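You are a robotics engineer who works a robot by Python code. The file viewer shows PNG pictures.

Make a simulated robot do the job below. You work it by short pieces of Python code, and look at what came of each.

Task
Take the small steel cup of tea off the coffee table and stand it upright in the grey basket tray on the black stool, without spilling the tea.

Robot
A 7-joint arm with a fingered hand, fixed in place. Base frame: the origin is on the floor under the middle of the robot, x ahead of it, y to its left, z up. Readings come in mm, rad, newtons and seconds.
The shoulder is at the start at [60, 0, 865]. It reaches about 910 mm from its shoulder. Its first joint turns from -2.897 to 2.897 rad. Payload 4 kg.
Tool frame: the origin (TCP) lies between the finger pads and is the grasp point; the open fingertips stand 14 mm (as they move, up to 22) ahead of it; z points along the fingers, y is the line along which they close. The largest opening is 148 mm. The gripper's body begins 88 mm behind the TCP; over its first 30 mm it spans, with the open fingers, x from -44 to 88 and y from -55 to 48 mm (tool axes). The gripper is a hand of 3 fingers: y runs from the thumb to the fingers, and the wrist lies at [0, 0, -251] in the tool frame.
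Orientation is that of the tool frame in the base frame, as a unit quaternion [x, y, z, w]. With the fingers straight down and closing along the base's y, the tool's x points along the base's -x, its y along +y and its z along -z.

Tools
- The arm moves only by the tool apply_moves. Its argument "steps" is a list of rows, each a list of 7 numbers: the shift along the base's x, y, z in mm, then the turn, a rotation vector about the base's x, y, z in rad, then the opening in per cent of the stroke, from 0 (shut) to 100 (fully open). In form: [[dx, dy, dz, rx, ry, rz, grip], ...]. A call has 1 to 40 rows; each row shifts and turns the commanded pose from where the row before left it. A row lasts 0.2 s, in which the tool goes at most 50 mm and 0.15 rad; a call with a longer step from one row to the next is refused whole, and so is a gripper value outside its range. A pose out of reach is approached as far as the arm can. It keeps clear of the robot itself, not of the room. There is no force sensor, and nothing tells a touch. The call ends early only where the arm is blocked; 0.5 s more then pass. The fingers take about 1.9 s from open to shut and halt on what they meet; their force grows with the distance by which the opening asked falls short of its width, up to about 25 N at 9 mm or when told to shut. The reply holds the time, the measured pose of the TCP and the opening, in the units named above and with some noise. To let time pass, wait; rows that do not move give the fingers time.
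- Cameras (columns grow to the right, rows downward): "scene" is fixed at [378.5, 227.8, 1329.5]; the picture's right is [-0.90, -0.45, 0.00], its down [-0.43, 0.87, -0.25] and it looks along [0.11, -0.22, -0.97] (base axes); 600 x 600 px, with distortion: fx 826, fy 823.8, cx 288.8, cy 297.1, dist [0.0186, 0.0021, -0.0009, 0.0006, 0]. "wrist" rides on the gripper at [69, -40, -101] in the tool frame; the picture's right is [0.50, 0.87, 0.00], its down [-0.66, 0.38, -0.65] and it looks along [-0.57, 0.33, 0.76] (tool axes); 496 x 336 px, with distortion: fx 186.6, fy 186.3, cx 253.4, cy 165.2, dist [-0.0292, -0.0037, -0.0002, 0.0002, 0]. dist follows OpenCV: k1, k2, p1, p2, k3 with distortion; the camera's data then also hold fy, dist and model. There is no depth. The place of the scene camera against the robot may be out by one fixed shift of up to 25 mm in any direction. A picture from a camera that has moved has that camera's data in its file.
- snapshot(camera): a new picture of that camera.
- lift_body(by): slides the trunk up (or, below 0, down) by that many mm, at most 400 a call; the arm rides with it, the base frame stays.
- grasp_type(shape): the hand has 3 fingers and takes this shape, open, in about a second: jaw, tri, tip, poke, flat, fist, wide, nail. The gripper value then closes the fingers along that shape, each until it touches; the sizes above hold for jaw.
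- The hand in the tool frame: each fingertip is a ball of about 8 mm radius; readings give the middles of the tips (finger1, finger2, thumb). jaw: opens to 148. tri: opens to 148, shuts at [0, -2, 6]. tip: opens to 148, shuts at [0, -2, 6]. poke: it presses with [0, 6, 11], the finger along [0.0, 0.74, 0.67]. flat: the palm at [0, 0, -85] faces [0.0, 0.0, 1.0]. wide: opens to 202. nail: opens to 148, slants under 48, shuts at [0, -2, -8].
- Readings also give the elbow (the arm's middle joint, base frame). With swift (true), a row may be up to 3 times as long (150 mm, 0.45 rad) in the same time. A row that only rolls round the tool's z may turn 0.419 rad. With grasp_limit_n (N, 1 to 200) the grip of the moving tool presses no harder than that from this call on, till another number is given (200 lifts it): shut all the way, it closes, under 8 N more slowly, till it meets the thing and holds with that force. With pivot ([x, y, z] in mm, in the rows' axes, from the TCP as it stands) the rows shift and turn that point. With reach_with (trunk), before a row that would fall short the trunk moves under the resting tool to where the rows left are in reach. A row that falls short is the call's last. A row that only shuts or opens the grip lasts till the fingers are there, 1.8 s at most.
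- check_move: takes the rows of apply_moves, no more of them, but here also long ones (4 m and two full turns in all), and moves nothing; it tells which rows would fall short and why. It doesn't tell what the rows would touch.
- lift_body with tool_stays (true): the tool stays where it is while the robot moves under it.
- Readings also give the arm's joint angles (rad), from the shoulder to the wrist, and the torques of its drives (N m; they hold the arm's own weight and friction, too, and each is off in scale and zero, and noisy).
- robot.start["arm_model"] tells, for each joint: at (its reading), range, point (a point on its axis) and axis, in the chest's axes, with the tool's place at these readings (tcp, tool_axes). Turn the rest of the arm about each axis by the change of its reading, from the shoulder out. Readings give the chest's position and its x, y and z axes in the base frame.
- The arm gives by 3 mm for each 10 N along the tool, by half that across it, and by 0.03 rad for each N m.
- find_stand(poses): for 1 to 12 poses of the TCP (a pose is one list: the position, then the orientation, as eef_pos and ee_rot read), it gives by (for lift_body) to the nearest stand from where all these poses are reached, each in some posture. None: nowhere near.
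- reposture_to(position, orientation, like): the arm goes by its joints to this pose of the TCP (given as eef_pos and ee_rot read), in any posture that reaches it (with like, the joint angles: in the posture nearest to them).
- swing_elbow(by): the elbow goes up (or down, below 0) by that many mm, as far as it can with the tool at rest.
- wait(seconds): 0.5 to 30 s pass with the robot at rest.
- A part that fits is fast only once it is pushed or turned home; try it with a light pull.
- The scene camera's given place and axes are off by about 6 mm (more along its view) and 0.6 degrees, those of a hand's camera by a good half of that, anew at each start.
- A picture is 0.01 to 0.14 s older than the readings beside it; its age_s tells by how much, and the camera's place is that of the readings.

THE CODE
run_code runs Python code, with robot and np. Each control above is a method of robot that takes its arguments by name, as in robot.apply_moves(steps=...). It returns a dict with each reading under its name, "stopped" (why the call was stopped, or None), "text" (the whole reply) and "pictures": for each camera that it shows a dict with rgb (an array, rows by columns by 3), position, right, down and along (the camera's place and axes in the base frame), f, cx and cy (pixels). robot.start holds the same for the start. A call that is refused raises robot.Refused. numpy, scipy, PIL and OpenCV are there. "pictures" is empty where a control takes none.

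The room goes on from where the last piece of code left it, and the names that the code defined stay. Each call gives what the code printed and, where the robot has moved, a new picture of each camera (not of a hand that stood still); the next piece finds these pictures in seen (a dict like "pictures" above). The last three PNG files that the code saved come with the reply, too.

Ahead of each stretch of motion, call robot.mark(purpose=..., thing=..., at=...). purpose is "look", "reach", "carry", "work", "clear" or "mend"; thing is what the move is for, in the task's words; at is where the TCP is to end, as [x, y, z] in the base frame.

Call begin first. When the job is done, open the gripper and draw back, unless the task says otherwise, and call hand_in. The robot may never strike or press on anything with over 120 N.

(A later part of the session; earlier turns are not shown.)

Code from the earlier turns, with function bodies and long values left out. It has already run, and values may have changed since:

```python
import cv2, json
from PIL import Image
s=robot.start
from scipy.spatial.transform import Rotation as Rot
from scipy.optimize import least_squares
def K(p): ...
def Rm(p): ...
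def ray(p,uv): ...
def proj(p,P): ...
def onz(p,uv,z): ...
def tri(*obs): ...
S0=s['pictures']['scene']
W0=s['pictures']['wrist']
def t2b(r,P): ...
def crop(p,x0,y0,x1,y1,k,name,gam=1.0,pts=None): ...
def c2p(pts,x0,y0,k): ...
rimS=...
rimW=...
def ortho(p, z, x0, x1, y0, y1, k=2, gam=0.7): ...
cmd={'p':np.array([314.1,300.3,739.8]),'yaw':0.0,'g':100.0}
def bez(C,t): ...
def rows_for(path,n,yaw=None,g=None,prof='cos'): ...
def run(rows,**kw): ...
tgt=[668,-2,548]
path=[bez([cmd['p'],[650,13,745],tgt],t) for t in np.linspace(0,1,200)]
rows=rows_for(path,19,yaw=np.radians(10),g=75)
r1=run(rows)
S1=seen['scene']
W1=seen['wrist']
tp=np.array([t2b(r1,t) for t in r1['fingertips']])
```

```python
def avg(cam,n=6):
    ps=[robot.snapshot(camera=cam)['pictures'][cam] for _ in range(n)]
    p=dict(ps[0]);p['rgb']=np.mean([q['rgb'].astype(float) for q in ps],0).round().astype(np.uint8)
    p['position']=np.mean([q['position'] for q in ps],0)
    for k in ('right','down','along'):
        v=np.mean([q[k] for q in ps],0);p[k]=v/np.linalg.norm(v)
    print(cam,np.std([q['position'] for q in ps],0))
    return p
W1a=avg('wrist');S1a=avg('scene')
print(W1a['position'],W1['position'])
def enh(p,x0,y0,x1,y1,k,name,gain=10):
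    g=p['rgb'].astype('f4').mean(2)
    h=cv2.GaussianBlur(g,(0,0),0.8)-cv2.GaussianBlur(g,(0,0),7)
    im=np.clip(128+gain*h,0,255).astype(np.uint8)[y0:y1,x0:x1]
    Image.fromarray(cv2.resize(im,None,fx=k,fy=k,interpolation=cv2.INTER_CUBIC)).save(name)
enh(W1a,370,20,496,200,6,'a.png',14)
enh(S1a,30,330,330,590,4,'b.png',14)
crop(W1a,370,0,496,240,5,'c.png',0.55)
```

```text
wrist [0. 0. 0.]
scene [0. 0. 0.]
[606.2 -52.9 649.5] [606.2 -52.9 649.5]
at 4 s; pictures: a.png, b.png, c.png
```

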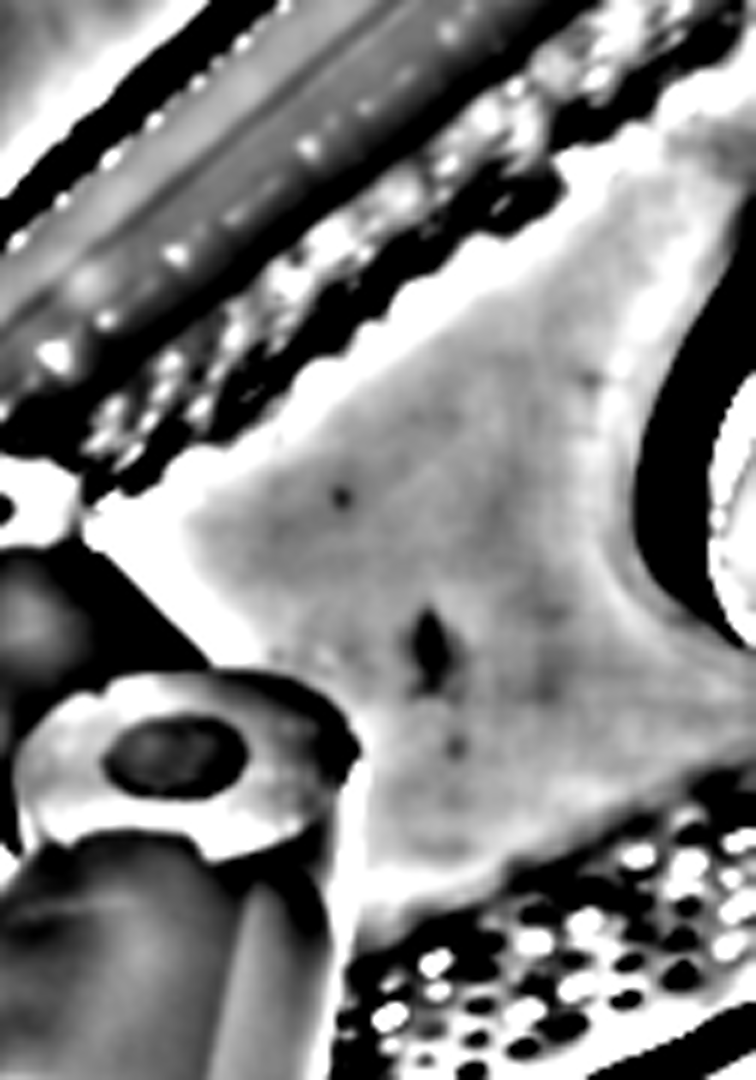

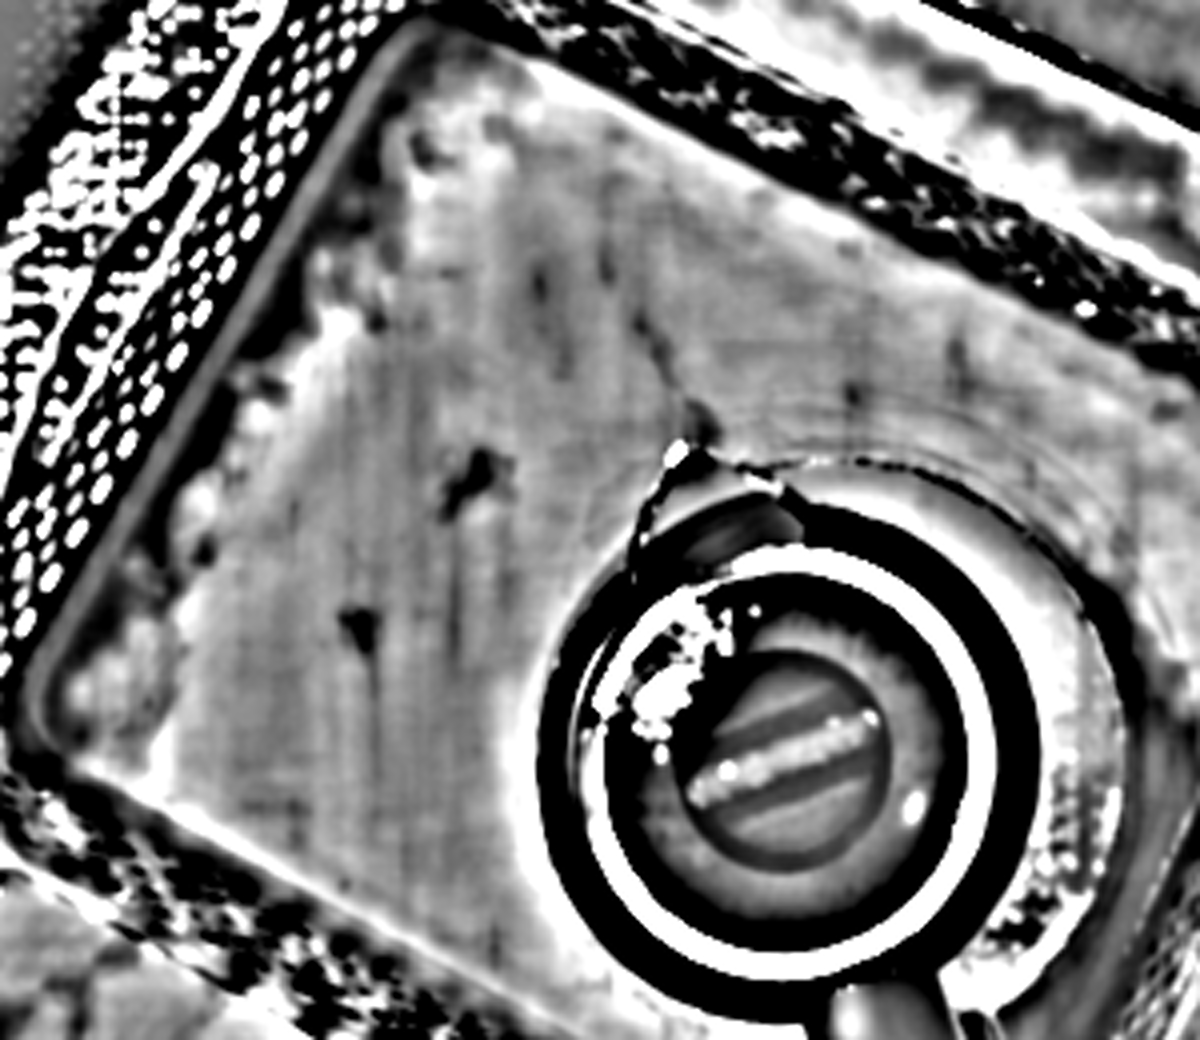

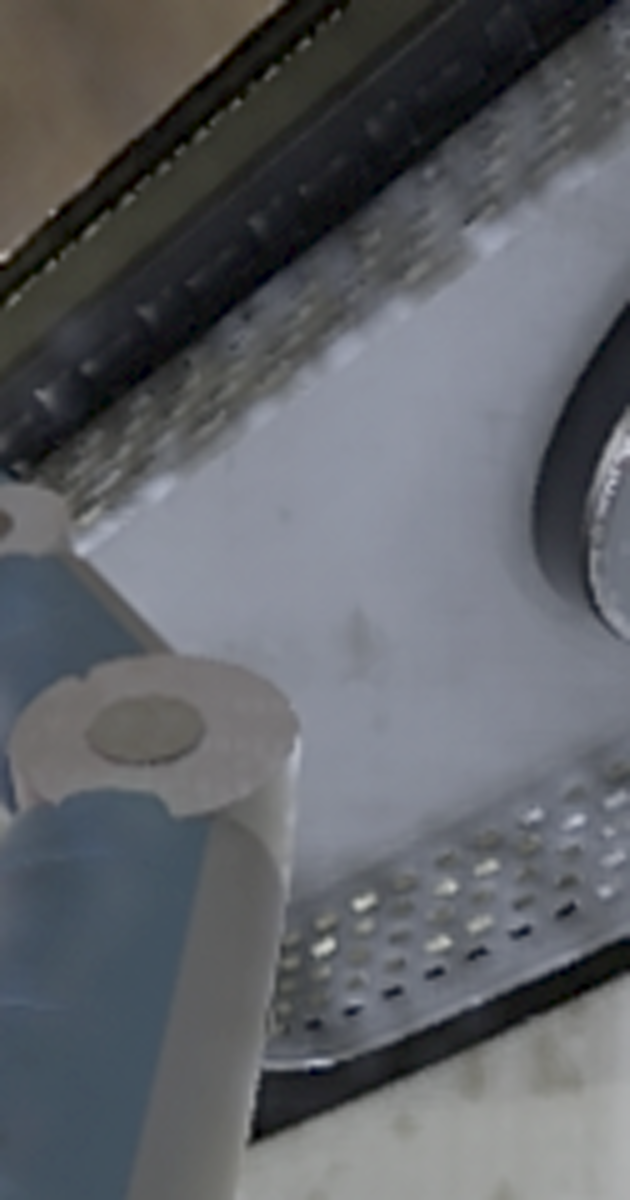

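```python
rimW1=c2p([(470,252),(380,268),(300,305),(240,360),(200,400),(163,490),(165,570),(195,662),(265,750),(357,782),(400,788),(520,785),(620,752),(710,655),(742,570),(745,470),(710,385),(640,315),(578,278)],215,50,9)
baseW1=c2p([(330,198),(380,177),(445,168),(510,181),(570,212),(605,245)],215,50,9)
fl=[(c2p([a],370,20,6)[0],c2p([b],30,330,4)[0]) for a,b in (((430,650),(475,482)),((457,746),(360,628)),((342,497),(540,285)),((588,378),(852,395)))]
def adj(p,d,r,wrist):
    q=dict(p);R=Rm(p)  # d, r in the camera's own axes
    U,_,V=np.linalg.svd(R);R=U@V
    q['position']=p['position']+R.T@d
    R2=Rot.from_rotvec(r).as_matrix()@R
    q['right'],q['down'],q['along']=R2;return q
tipS=[(t2b(s,s['fingertips'][2]),(368.5,533.5)),(tp[1],c2p([(232,618)],10,60,5)[0]),(tp[0],c2p([(765,770)],10,60,5)[0])]
# table edges: y-edge (toward basket) and far x-edge
eyS=[(33.5,217.5),(100,250.5),(200,298),(300,345),(400,390.5),(470,424)]
def edgefit(p,a,b,n=12,w=4,sign=1):
    g=cv2.GaussianBlur(p['rgb'].astype('f4'),(0,0),0.7);a=np.array(a,float);b=np.array(b,float)
    t=(b-a)/np.linalg.norm(b-a);nn=np.array([-t[1],t[0]]);out=[]
    for u in np.linspace(0,1,n):
        c=a+(b-a)*u;o=np.arange(-w,w+.01,.1);acc=0
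        for dd in (-2,-1,0,1,2):
            P=c+dd*t+o[:,None]*nn
            acc=acc+cv2.remap(g,P[:,0][None].astype('f4'),P[:,1][None].astype('f4'),cv2.INTER_CUBIC)[0]
        gr=np.linalg.norm(acc[6:]-acc[:-6],axis=1);i=gr.argmax();out.append(c+o[i+3]*nn)
    return out
exS=edgefit(S0,(36,198),(148,8))
exW0=edgefit(W0,(4,130),(70,153),6,3)
exW1=edgefit(W1,(5,33),(100,91),6)+edgefit(W1,(170,132),(230,167),4)
eyW1=edgefit(W1,(247,167),(272,142),4,3)+edgefit(W1,(304,113),(322,97),3,3)+edgefit(W1,(340,81),(420,5),5,3)
eyS=edgefit(S0,(190,293),(370,377),8,3)
eyW0=edgefit(W0,(121,5),(114.5,70),5,2)
crop(W1,0,0,496,200,3,'a.png',.7,exW1+eyW1)
crop(S0,0,0,500,440,3,'b.png',.7,exS+eyS)
crop(W0,0,0,200,200,5,'c.png',.7,exW0+eyW0)
def unpack(x): return adj(S0,x[0:3],x[3:6],0),adj(W0,x[6:9],x[9:12],1),adj(W1,x[6:9],x[9:12],1)
def circres(p,pts,c,z,r):
    P=np.array([onz(p,q,z) for q in pts]);d=np.linalg.norm(P[0]-p['position'])
    return (np.linalg.norm(P[:,:2]-c,axis=1)-r)*p['f']/d
def lineres(p,pts,A,B):
    o=p['position'];n=np.cross(A-o,B-o);n/=np.linalg.norm(n)
    return np.array([ray(p,q)[1]@n*p['f'] for q in pts])
def res(x,verb=False):
    S,A,B=unpack(x);cx,cy,cz,cr,zt,xe,ye,th,zf,rb=x[12:22]
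    o={}
    o['prior']=np.r_[x[0:3]/14,x[3:6]/0.007,x[6:9]/2.5,x[9:12]/0.005]
    o['tips']=np.concatenate([(proj(S,P)[0]-uv)/2 for P,uv in tipS])
    o['rimS']=circres(S,rimS,x[12:14],cz,cr)/1;o['rimA']=circres(A,rimW,x[12:14],cz,cr)/1.5;o['rimB']=circres(B,rimW1,x[12:14],cz,cr)/1
    o['base']=circres(B,baseW1,x[12:14],zt+2,rb)/1
    C=np.array([xe,ye,zt]);ux=np.array([np.cos(th),np.sin(th),0]);uy=np.array([-np.sin(th),np.cos(th),0])
    o['ex']=np.r_[lineres(S,exS,C,C+uy),lineres(A,exW0,C,C+uy),lineres(B,exW1,C,C+uy)]/1.2
    o['ey']=np.r_[lineres(S,eyS,C,C+ux),lineres(A,eyW0,C,C+ux),lineres(B,eyW1,C,C+ux)]/1.5
    o['fl']=np.concatenate([(proj(B,onz(S,b,zf))[0]-a)/0.8 for a,b in fl])
    if verb:
        for k,v in o.items():print(k,v)
    return np.concatenate(list(o.values()))
x0=np.r_[np.zeros(12),668,-2,473,31,415,780,60,0,390,24]
f=least_squares(res,x0,x_scale=np.r_[[5]*3,[.005]*3,[2]*3,[.005]*3,[3]*7,.005,3,3],loss='soft_l1')
res(f.x,True);cov=np.linalg.inv(f.jac.T@f.jac)
for n,v,e in zip('sx sy sz srx sry srz wx wy wz wrx wry wrz cx cy cz cr zt xe ye th zf rb'.split(),f.x,np.sqrt(np.diag(cov))):print(n,round(v,4),round(e,4))
```

```text
prior [ 0.27  0.33  0.58 -0.73 -1.4  -1.06 -0.99  0.71 -0.6   0.25 -0.72  0.02]
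tips [-0.2   0.83  0.56 -1.18 -0.57 -1.61]
rimS [ 0.41 -0.2   0.27  0.04  0.14 -0.15  0.05 -0.26  0.04  0.1   0.13  0.   -0.09]
rimA [ 0.11 -0.09 -0.14 -0.22  0.05  0.25 -0.04 -0.09  0.06 -0.28 -0.09  0.19  0.14]
rimB [ 0.11 -0.23 -0.28 -0.57  0.34  0.71  0.24  0.23  0.95 -0.92 -1.49 -1.    0.6   0.34  0.2   0.36  0.06 -0.46 -0.32]
base [ 0.01 -0.3  -0.36 -0.31  0.27  0.84]
ex [ 0.12  0.02 -0.08 -0.2  -0.01  0.09 -0.1   0.07  0.08  0.02  0.03  0.03 -0.01 -0.01  0.03  0.02  0.09 -0.1   0.03 -0.11 -0.09 -0.14  0.13 -0.04
 -0.1  -0.06  0.08  0.16]
ey [-0.14 -2.02 -0.25 -0.2   0.51 -0.11 -0.06 -0.02  0.39  0.33  0.4   0.49  0.29 -0.03  0.12  0.21 -0.1   0.26  0.15  0.11  0.26 -0.06 -0.09 -0.1
 -0.03]
fl [  0.38  -2.89  -1.54   3.64  -6.64   5.19  33.22 -45.86]
sx 3.8123 5.9823
sy 4.5555 5.3402
sz 8.1368 6.4061
srx -0.0051 0.0067
sry -0.0098 0.0083
srz -0.0074 0.0052
wx -2.4803 2.7563
wy 1.7694 2.3599
wz -1.495 2.6175
wrx 0.0013 0.0041
wry -0.0036 0.0039
wrz 0.0001 0.0029
cx 659.1265 1.9297
cy 2.3644 2.237
cz 487.4665 3.6939
cr 29.9492 0.322
zt 430.6359 3.8944
xe 781.4127 2.6003
ye 61.3439 2.3603
th 0.0017 0.0055
zf 419.1675 4.4393
rb 24.8355 0.8507
at 4 s; pictures: a.png, b.png, c.png
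```

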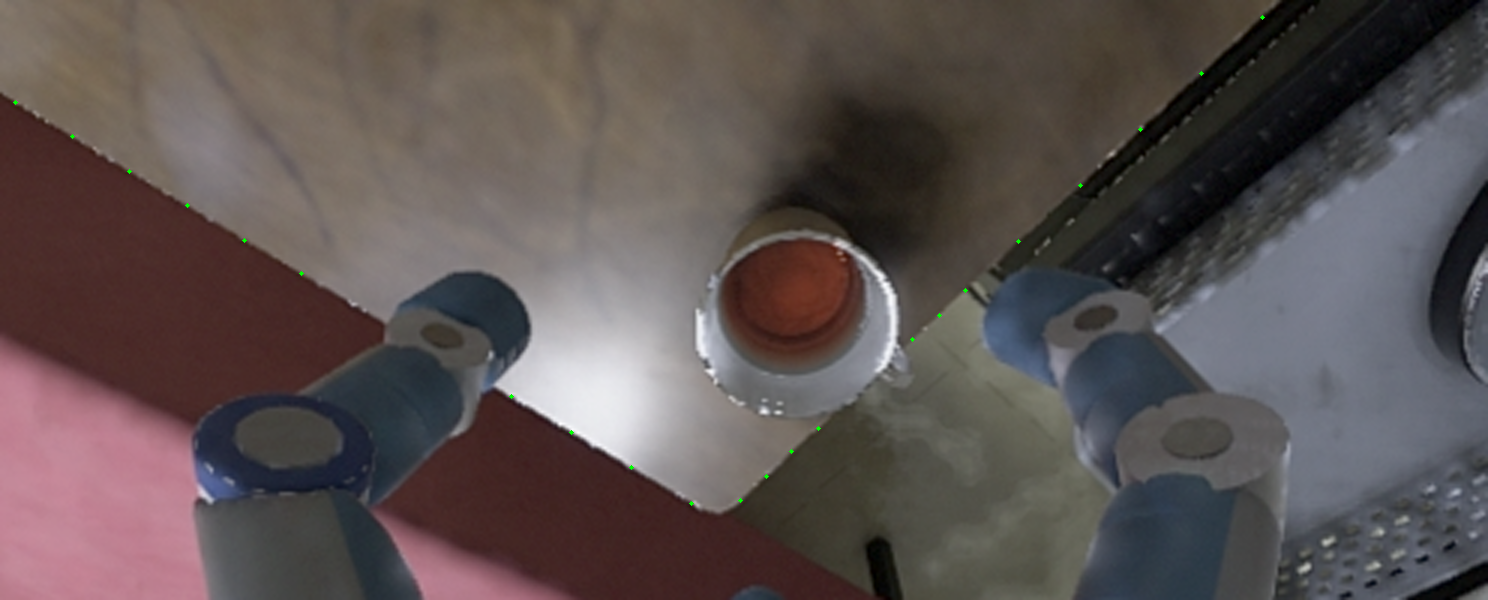

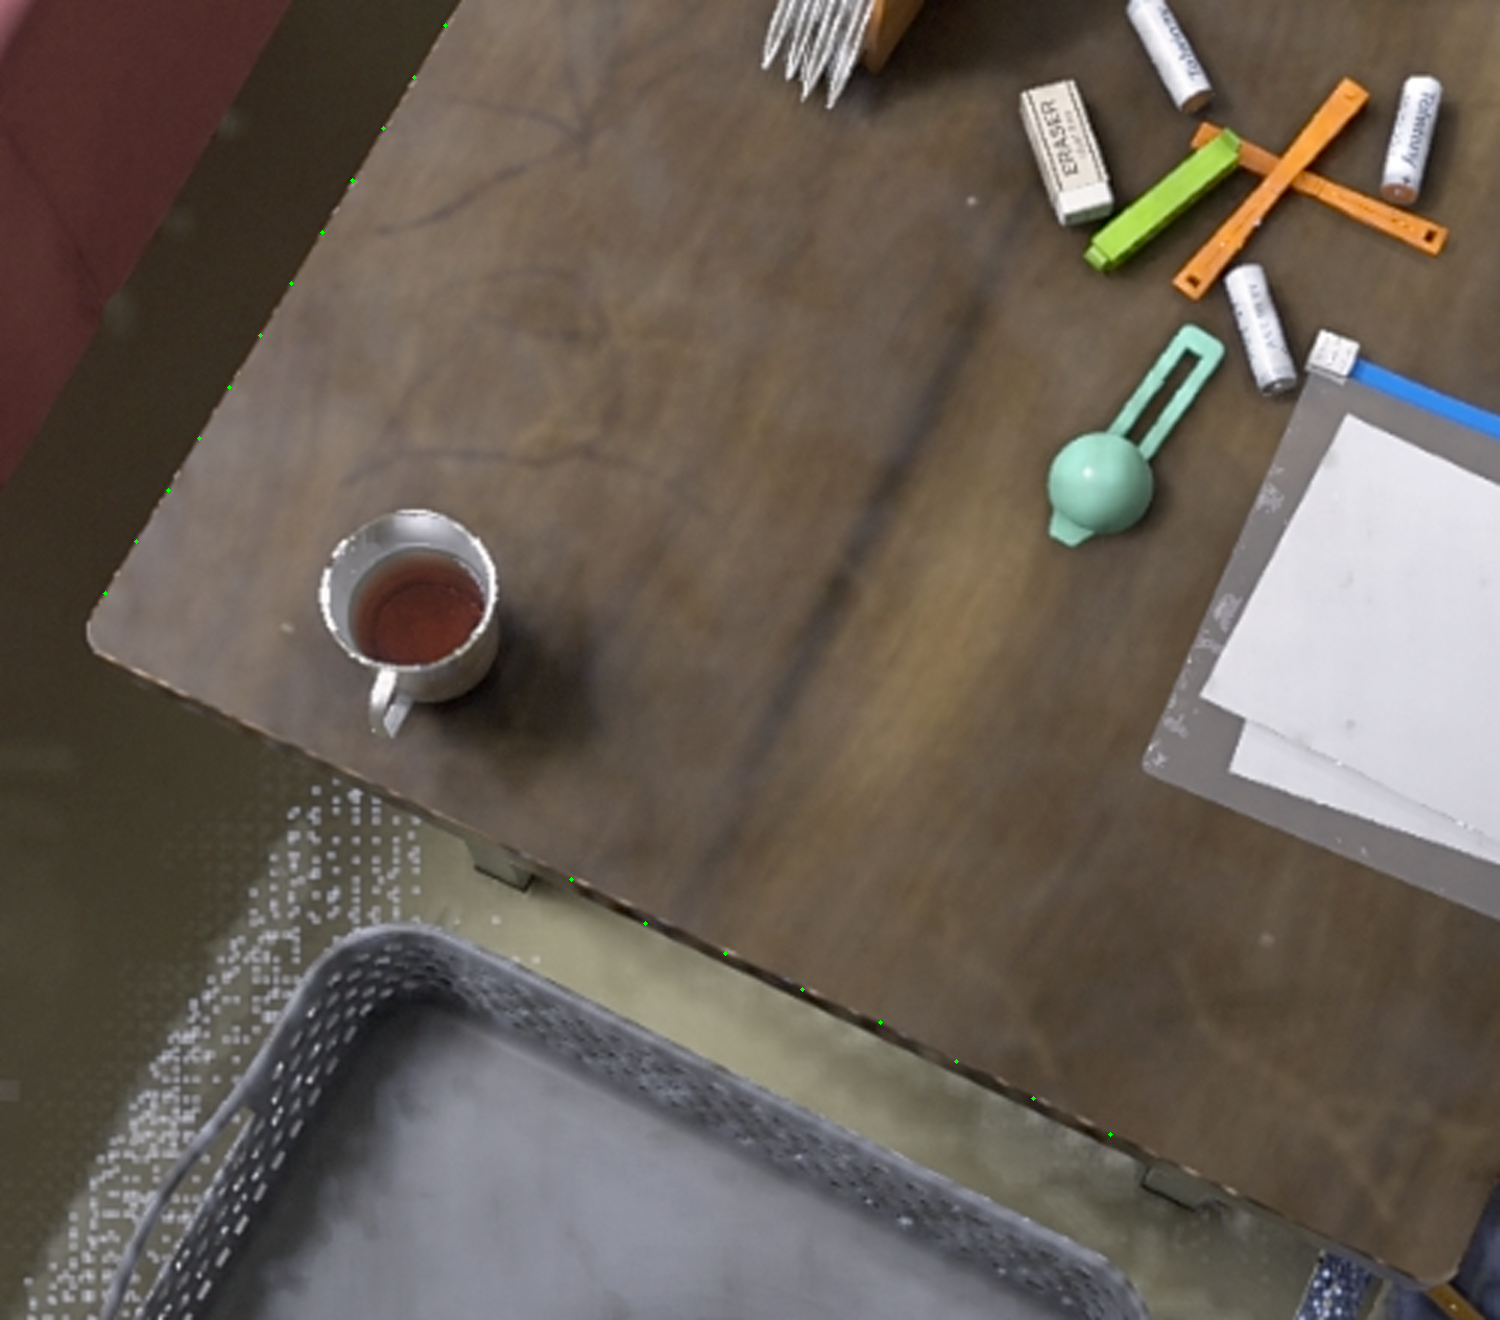

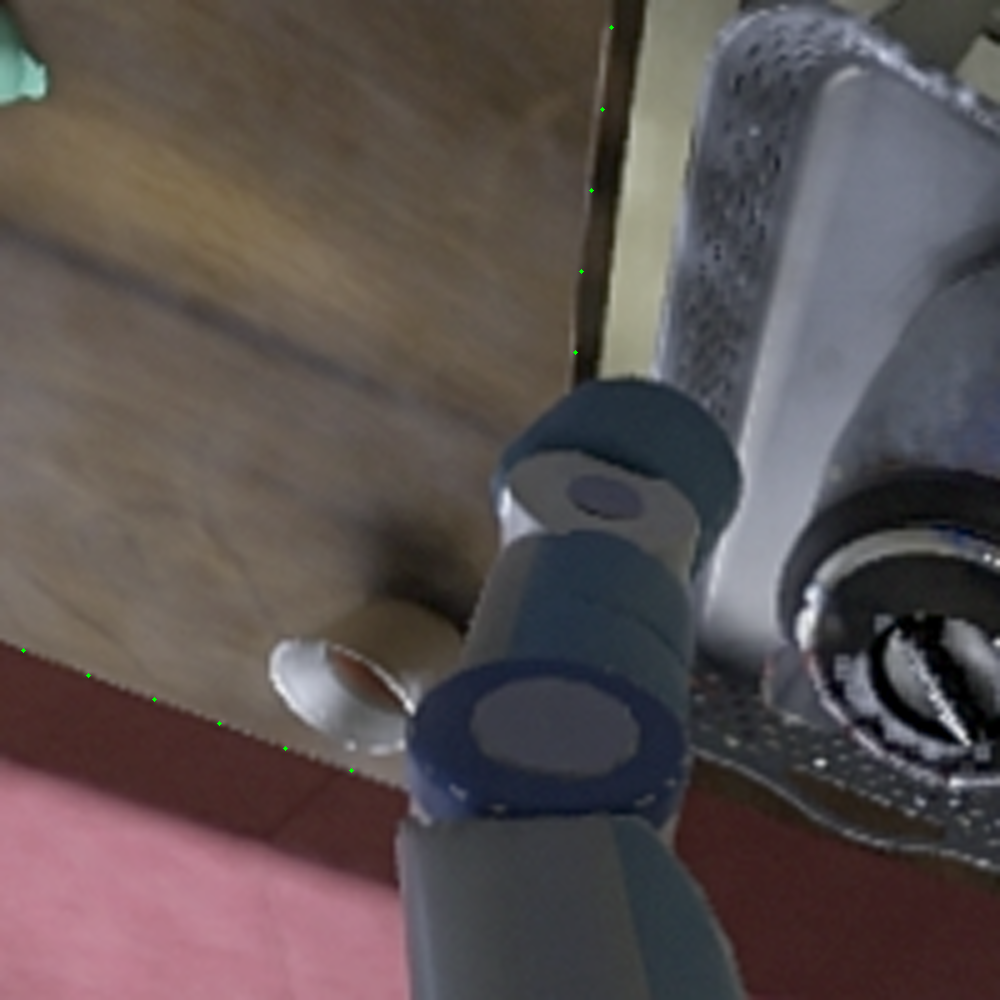

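```python
fl_all=fl; fl=fl_all[:1]
f=least_squares(res,f.x,x_scale=np.r_[[5]*3,[.005]*3,[2]*3,[.005]*3,[3]*7,.005,3,3],loss='soft_l1')
res(f.x,True);cov=np.linalg.inv(f.jac.T@f.jac)
print([(n,float(round(v,4)),float(round(e,4))) for n,v,e in zip('sx sy sz srx sry srz wx wy wz wrx wry wrz cx cy cz cr zt xe ye th zf rb'.split(),f.x,np.sqrt(np.diag(cov)))])
S,A,B=unpack(f.x)
for a,b in fl_all: print(tri((S,b),(B,a)))
def hp(p,gain=12):
    q=dict(p);g=p['rgb'].astype('f4').mean(2);h=cv2.GaussianBlur(g,(0,0),0.8)-cv2.GaussianBlur(g,(0,0),6)
    q['rgb']=np.repeat(np.clip(128+gain*h,0,255).astype(np.uint8)[...,None],3,2);return q
Image.fromarray(np.hstack([ortho(hp(p),415,400,660,100,380,2.6,1) for p in (S,B)])).save('a.png')
Image.fromarray(np.hstack([ortho(p,415,280,680,80,400,1.7,.6) for p in (S,A,B)])).save('b.png')
Image.fromarray(np.hstack([ortho(p,470,280,680,80,400,1.7,.6) for p in (S,A,B)])).save('c.png')
```

```text
prior [ 0.45  0.23  0.57 -0.43 -0.93 -1.74 -0.89  0.63 -0.56  0.41 -0.73  0.13]
tips [-0.11  0.68  0.5  -0.8  -0.63 -1.49]
rimS [ 0.59 -0.09  0.33  0.03  0.09 -0.23 -0.06 -0.38 -0.01  0.17  0.3   0.25  0.14]
rimA [ 0.01 -0.23 -0.28 -0.33  0.01  0.26  0.04  0.03  0.21 -0.16  0.    0.23  0.13]
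rimB [ 0.15 -0.21 -0.3  -0.62  0.27  0.59  0.09  0.06  0.78 -1.09 -1.64 -1.12  0.52  0.32  0.21  0.4   0.12 -0.4  -0.25]
base [-0.03 -0.34 -0.38 -0.3   0.33  0.94]
ex [ 0.32  0.18  0.04 -0.11  0.04  0.1  -0.13  0.   -0.02 -0.11 -0.14 -0.17  0.11  0.09  0.13  0.1   0.16 -0.04  0.19  0.03  0.03 -0.04  0.2  -0.
 -0.18 -0.19 -0.09 -0.07]
ey [-0.11 -2.01 -0.26 -0.24  0.45 -0.2  -0.18 -0.15  0.56  0.48  0.53  0.59  0.37 -0.21 -0.03  0.08 -0.21  0.25  0.17  0.15  0.35  0.07  0.08  0.09
  0.2 ]
fl [ 0.35 -1.34]
[('sx', 6.3251, 5.2772), ('sy', 3.2554, 4.7911), ('sz', 8.016, 5.7555), ('srx', -0.003, 0.006), ('sry', -0.0065, 0.0073), ('srz', -0.0122, 0.0051), ('wx', -2.23, 2.5347), ('wy', 1.5842, 2.2599), ('wz', -1.3931, 2.5124), ('wrx', 0.0021, 0.0042), ('wry', -0.0036, 0.0038), ('wrz', 0.0007, 0.0029), ('cx', 658.9276, 1.8626), ('cy', 2.3483, 1.9826), ('cz', 487.9875, 3.558), ('cr', 29.8856, 0.3203), ('zt', 430.6023, 3.7889), ('xe', 781.936, 2.4941), ('ye', 61.0667, 2.1764), ('th', -0.0014, 0.0055), ('zf', 420.4568, 4.1558), ('rb', 24.6397, 0.8562)]
(array([532.61, 234.96, 421.26]), [np.float64(0.70761261723444), np.float64(0.7076126172345241)])
(array([539.12, 280.74, 417.26]), [np.float64(3.1265077694791956), np.float64(3.1265077694792374)])
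(array([537.31, 178.68, 421.71]), [np.float64(3.9042689223996754), np.float64(3.9042689223997167)])
(array([469.62, 179.96, 420.21]), [np.float64(20.760831503078187), np.float64(20.76083150307826)])
at 4 s; pictures: a.png, b.png, c.png
```

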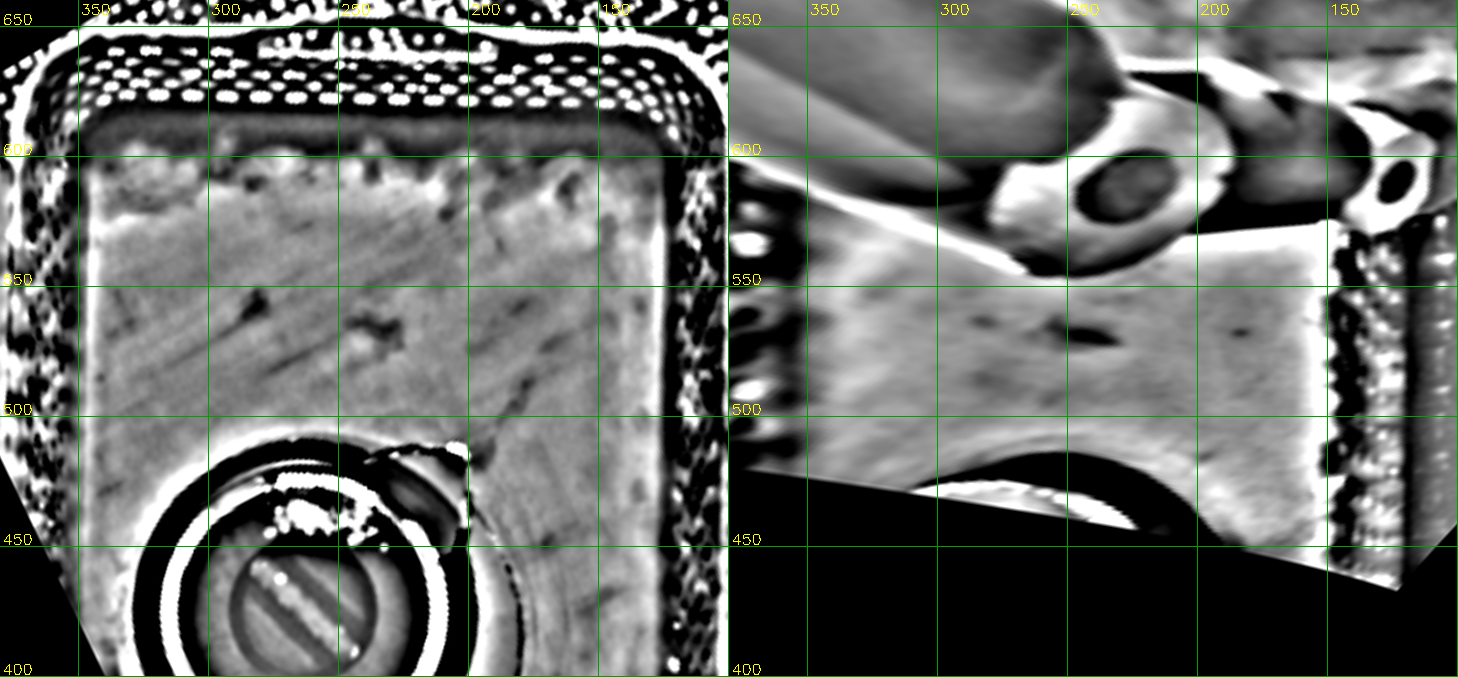

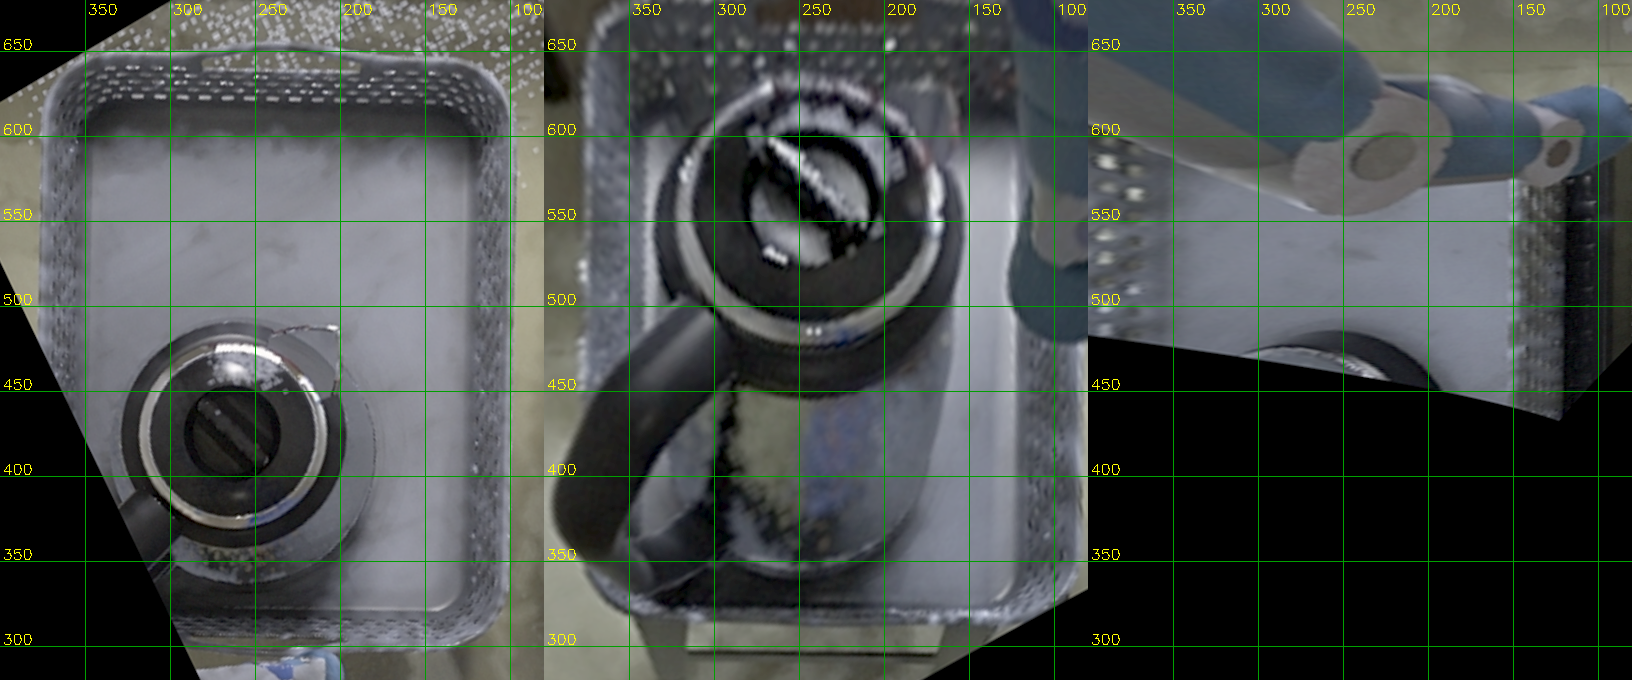

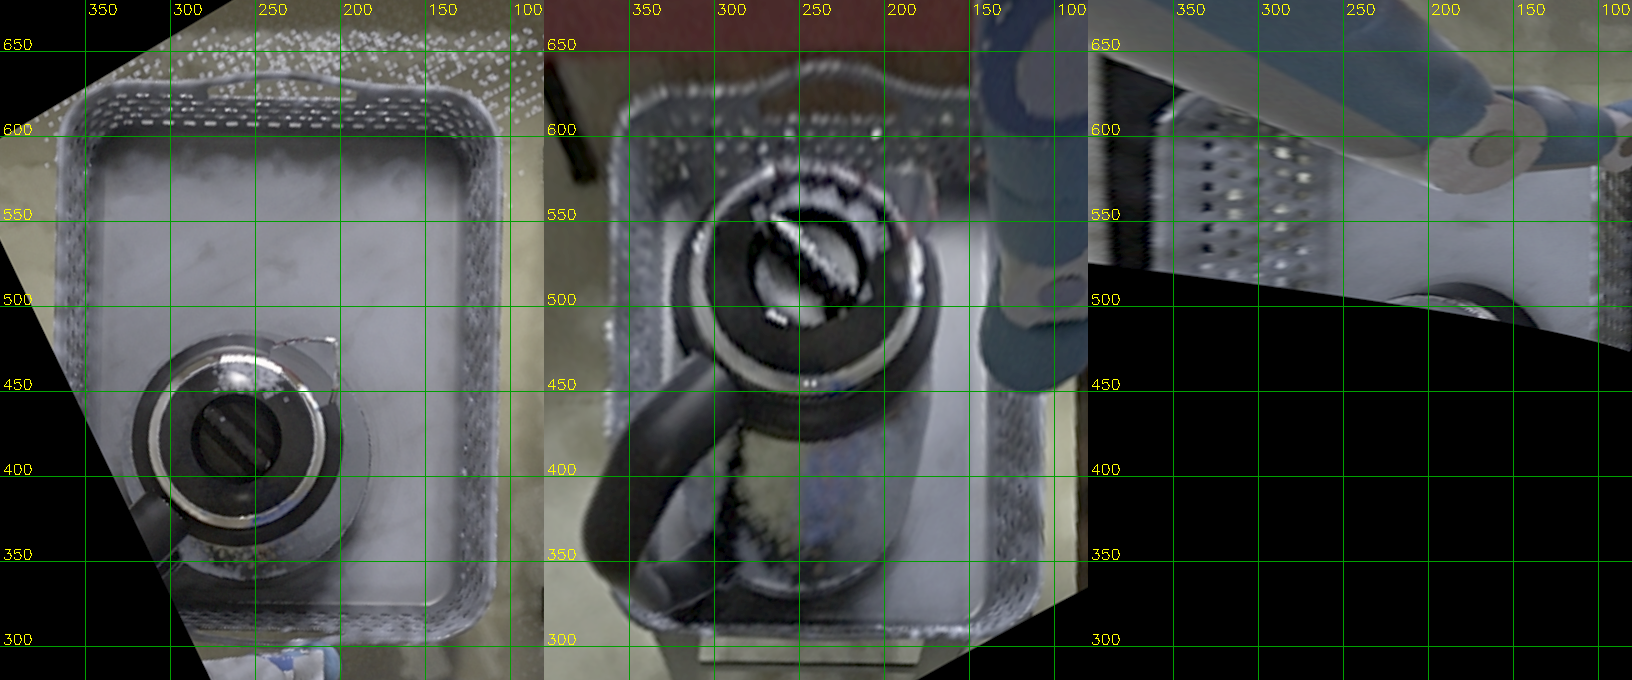

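```python
h=onz(S,c2p([(415,760)],80,150,9)[0],484);print('handle',h,np.degrees(np.arctan2(h[1]-2.3,h[0]-659)))
off=np.array([1.2,-0.7,1.0])
tgt=np.array([659,2.3,468])-off
p0=cmd['p']
path=[bez([p0,[tgt[0],tgt[1],p0[2]-20],[tgt[0],tgt[1],p0[2]-40],tgt],t) for t in np.linspace(0,1,100)]
rows=rows_for(path,8,g=58)
robot.mark(purpose='reach',thing='small steel cup of tea',at=[659,2,468])
r2=run(rows)
```

```text
handle [649.81  43.56 484.  ] 102.55741514506212
time: 6.3
eef_pos: [659.7, 2.1, 467.5]
ee_rot: [-0.086, 0.996, -0.001, 0.001]
gripper_width: 85.7
shape: jaw
fingertips: [[43.6, 26.2, 6.3], [-43.7, 25.9, 5.6], [0.1, -50.1, 5.8]]
joint angles: [0.01, 1.335, 0.033, 0.974, -0.045, 0.833, -1.714]
joint torques: [0.29, -20.82, 0.4, -6.26, -0.01, -0.04, -0.17]
elbow: [396.7, -0.8, 908.3]
joints allow a turn about the tool's z of: [5.236, -1.571]
trunk travel left (down, up): [-300.0, 290.0]
chest position: [0.4, -0.1, 864.2]
chest axes: [[1.0, 0.0, -0.0001], [0.0, 1.0, -0.0001], [0.0001, 0.0001, 1.0]]
cmd {'p': array([657.8,   3. , 467. ]), 'yaw': np.float64(0.17453292519943295), 'g': np.float64(58.0)}
at 6 s; pictures: scene, wrist
```

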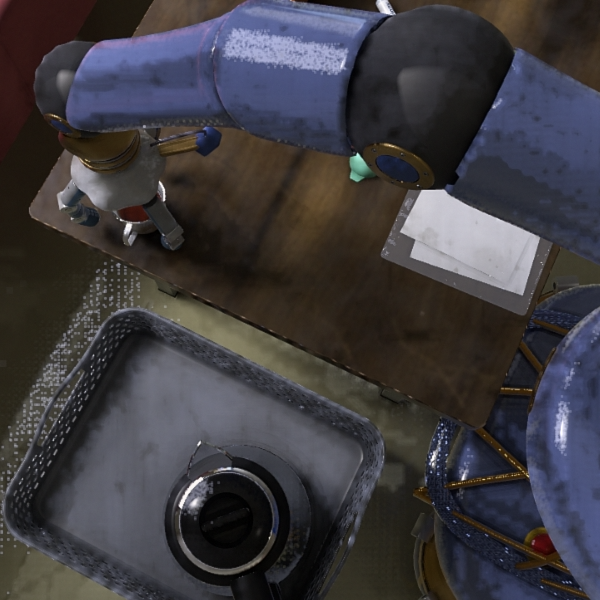

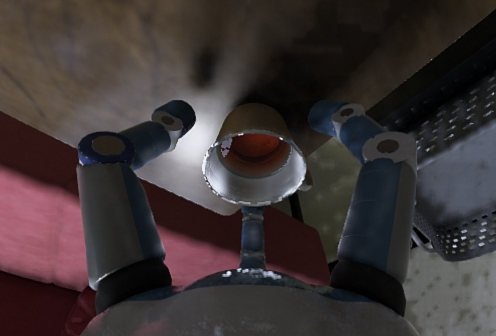

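```python
S2=seen['scene'];W2=seen['wrist']
C=adj(W2,f.x[6:9],f.x[9:12],1)
a=np.linspace(0,2*np.pi,36,endpoint=False)
def circ(c,z,r): return np.stack([c[0]+r*np.cos(a),c[1]+r*np.sin(a),z+0*a],1)
tp2=np.array([t2b(r2,t) for t in r2['fingertips']])
crop(W2,140,80,370,230,6,'a.png',.6,np.r_[proj(C,circ(f.x[12:14],f.x[14],f.x[15])),proj(C,circ(f.x[12:14],f.x[16]+2,f.x[21])),proj(C,tp2)])
crop(S2,40,110,230,270,6,'b.png',.6,proj(S,tp2))
crop(W2,370,0,496,280,4,'c.png',.5)
```

```text
at 6 s; pictures: a.png, b.png, c.png
```

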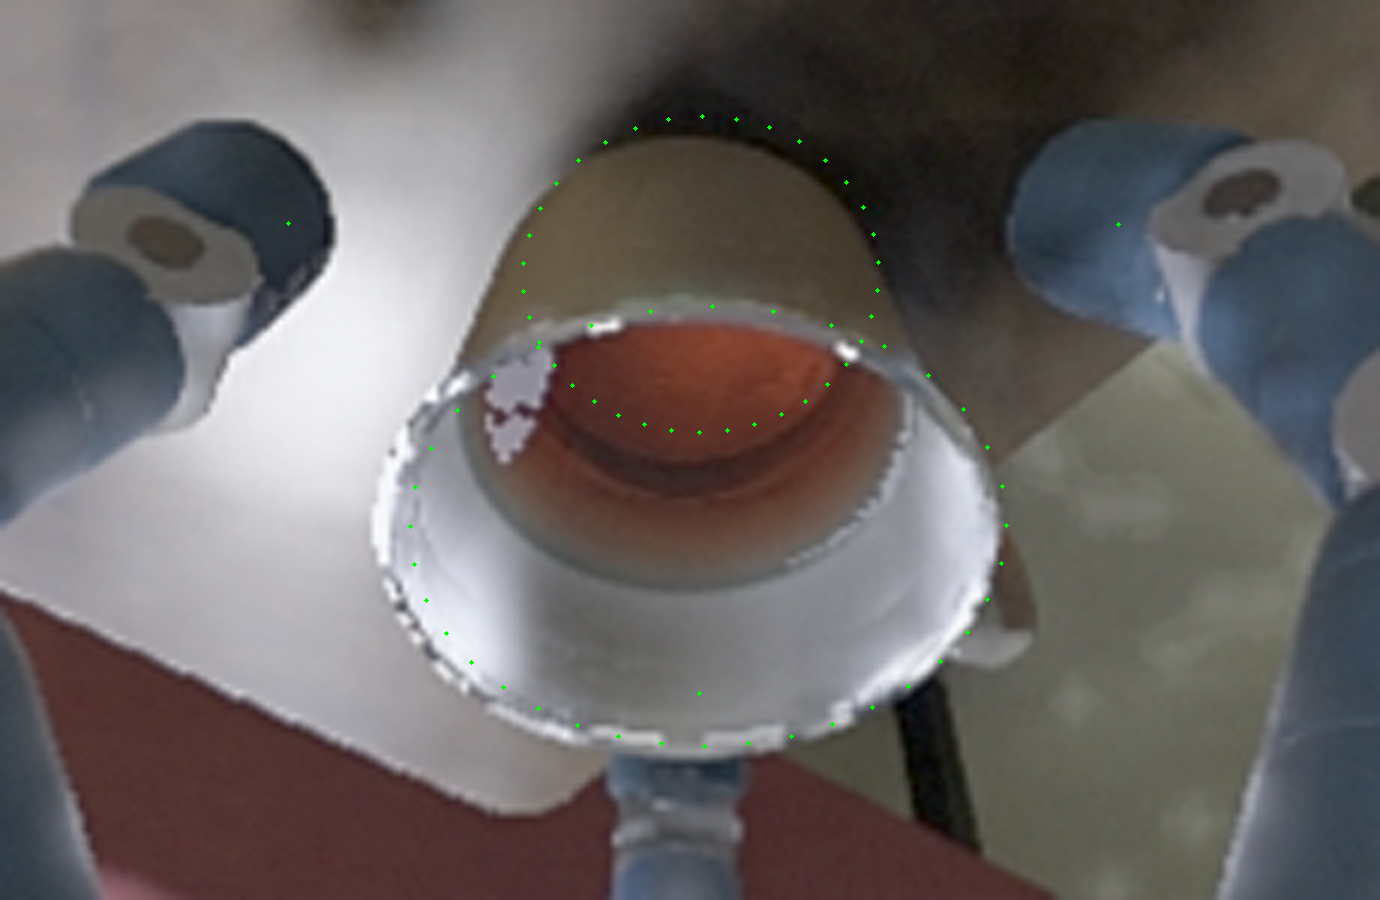

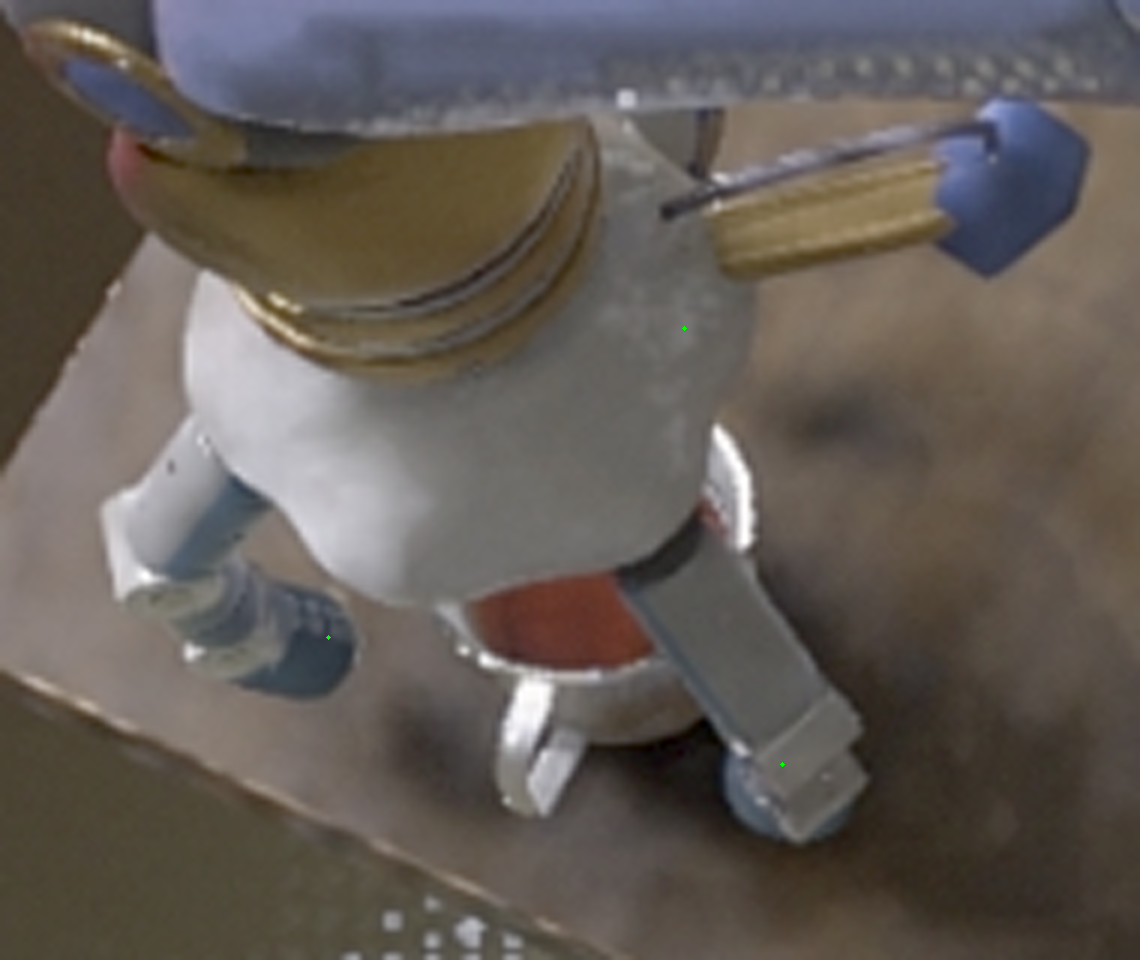

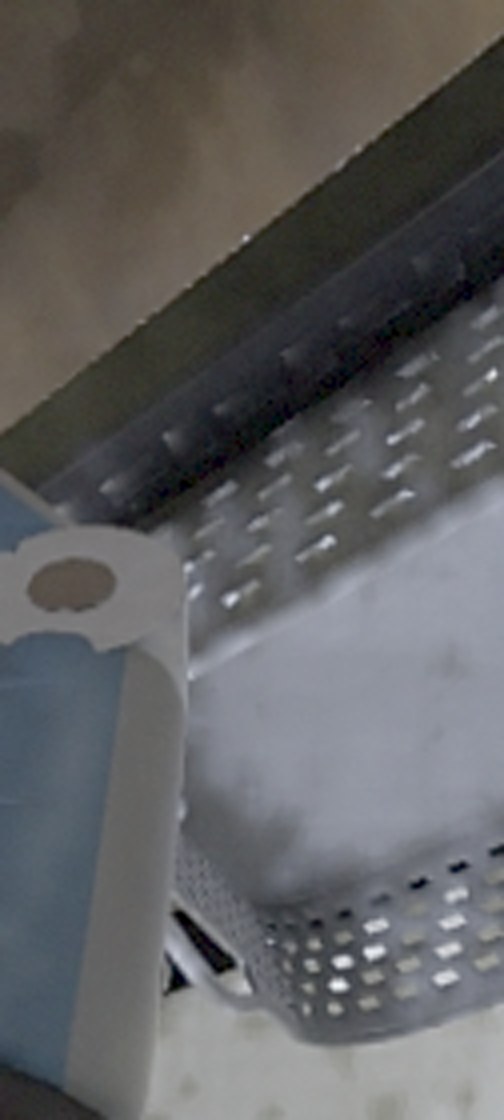

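```python
rimW2=c2p([(700,307),(605,323),(520,347),(458,385),(405,440),(383,520),(395,595),(450,678),(540,727),(625,740),(745,740),(840,715),(920,672),(975,595),(990,520),(970,450),(915,388),(847,350),(775,317)],140,80,6)
baseW2=c2p([(590,163),(640,140),(690,134),(740,142),(790,165),(830,197)],140,80,6)
exW2=edgefit(W2,(5,139),(70,168),5,4)+edgefit(W2,(143,179),(212,211),4,3)
eyW2=edgefit(W2,(372,107),(490,14),7,4)+edgefit(W2,(311,153),(329,139),3,3)
crop(W2,0,0,496,260,3,'a.png',.7,exW2+eyW2)
enh(W2,400,110,496,240,8,'b.png',14)
def res2(x,verb=False):
    r=res(x[:22],verb);S,A,B=unpack(x);C=adj(W2,x[6:9],x[9:12],1)
    C['position']=C['position']+x[22:25]
    cx,cy,cz,cr,zt,xe,ye,th,zf,rb=x[12:22];o={}
    o['p']=x[22:25]/0.6
    o['rim']=circres(C,rimW2,x[12:14],cz,cr)/1.2;o['base']=circres(C,baseW2,x[12:14],zt+2,rb)/1
    Q=np.array([xe,ye,zt]);ux=np.array([np.cos(th),np.sin(th),0]);uy=np.array([-np.sin(th),np.cos(th),0])
    o['ex']=lineres(C,exW2,Q,Q+uy)/1.2;o['ey']=lineres(C,eyW2,Q,Q+ux)/1.5
    if verb:
        for k,v in o.items():print(k,v)
    return np.r_[r,np.concatenate(list(o.values()))]
f2=least_squares(res2,np.r_[f.x,0,0,0],x_scale=np.r_[[5]*3,[.005]*3,[2]*3,[.005]*3,[3]*7,.005,3,3,1,1,1],loss='soft_l1')
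res2(f2.x,True);cov=np.linalg.inv(f2.jac.T@f2.jac)
print([(n,float(round(v,4)),float(round(e,4))) for n,v,e in zip('sx sy sz srx sry srz wx wy wz wrx wry wrz cx cy cz cr zt xe ye th zf rb'.split(),f2.x,np.sqrt(np.diag(cov)))])
S,A,B=unpack(f2.x);C=adj(W2,f2.x[6:9],f2.x[9:12],1)
print(proj(C,tp2),proj(W2,tp2))
Image.fromarray(np.hstack([ortho(hp(p),420,440,660,100,380,2,1) for p in (S,B,C)])).save('c.png')
```

```text
prior [ 0.48  0.24  0.59 -0.46 -0.82 -1.72 -0.68  0.63 -0.49  1.12 -0.38 -0.34]
tips [-0.11  0.8   0.59 -0.78 -0.55 -1.46]
rimS [ 0.63 -0.05  0.34 -0.01  0.   -0.35 -0.22 -0.59 -0.24 -0.02  0.17  0.2   0.15]
rimA [ 0.03 -0.19 -0.23 -0.27  0.06  0.29  0.03 -0.02  0.11 -0.24 -0.06  0.19  0.12]
rimB [-0.32 -0.7  -0.77 -1.07 -0.15  0.26 -0.14 -0.04  0.84 -0.91 -1.44 -0.88  0.71  0.37  0.14  0.2  -0.18 -0.78 -0.68]
base [0.68 0.39 0.35 0.43 1.05 1.65]
ex [ 0.1  -0.   -0.11 -0.22 -0.03  0.07 -0.12  0.05  0.07  0.    0.01  0.02 -0.09 -0.1  -0.05 -0.07 -0.   -0.19 -0.23 -0.38 -0.37 -0.44 -0.18 -0.37
 -0.47 -0.44 -0.3  -0.22]
ey [-0.46 -2.33 -0.53 -0.47  0.27 -0.33 -0.27 -0.2   0.1   0.04  0.11  0.2   0.   -0.29 -0.11  0.   -0.28  0.18  0.1   0.09  0.29  0.03  0.04  0.06
  0.17]
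fl [ 0.42 -2.84]
p [-2.54  2.7  -0.66]
rim [ 0.6  -0.68 -0.03  0.16  0.76  0.23  0.36  1.72  0.93 -1.9  -1.81 -0.92  0.86  0.51  0.77  0.69  0.08 -0.69  0.54]
base [-1.1  -0.7  -0.54 -0.5  -0.31  0.43]
ex [11.   11.73 10.9  12.52 11.86 -0.4  -0.36 -0.33 -0.09]
ey [0.24 0.22 0.17 0.15 0.34 0.33 0.15 0.33 0.37 0.4 ]
[('sx', 6.7541, 5.2294), ('sy', 3.3206, 4.8749), ('sz', 8.2872, 5.7922), ('srx', -0.0032, 0.0061), ('sry', -0.0057, 0.0073), ('srz', -0.012, 0.0051), ('wx', -1.698, 2.189), ('wy', 1.5857, 2.2319), ('wz', -1.2173, 2.4262), ('wrx', 0.0056, 0.0047), ('wry', -0.0019, 0.0031), ('wrz', -0.0017, 0.0031), ('cx', 658.9469, 1.7162), ('cy', 2.6774, 1.8757), ('cz', 488.5475, 3.1327), ('cr', 29.9643, 0.2866), ('zt', 432.9333, 3.3165), ('xe', 781.5483, 2.267), ('ye', 60.4361, 2.0673), ('th', -0.0036, 0.0051), ('zf', 420.1418, 4.2071), ('rb', 23.6024, 0.6885)]
[[325.51 115.89]
 [255.82 194.37]
 [186.9  116.17]] [[323.98 119.07]
 [254.22 197.43]
 [184.07 119.21]]
at 6 s; pictures: a.png, b.png, c.png
```

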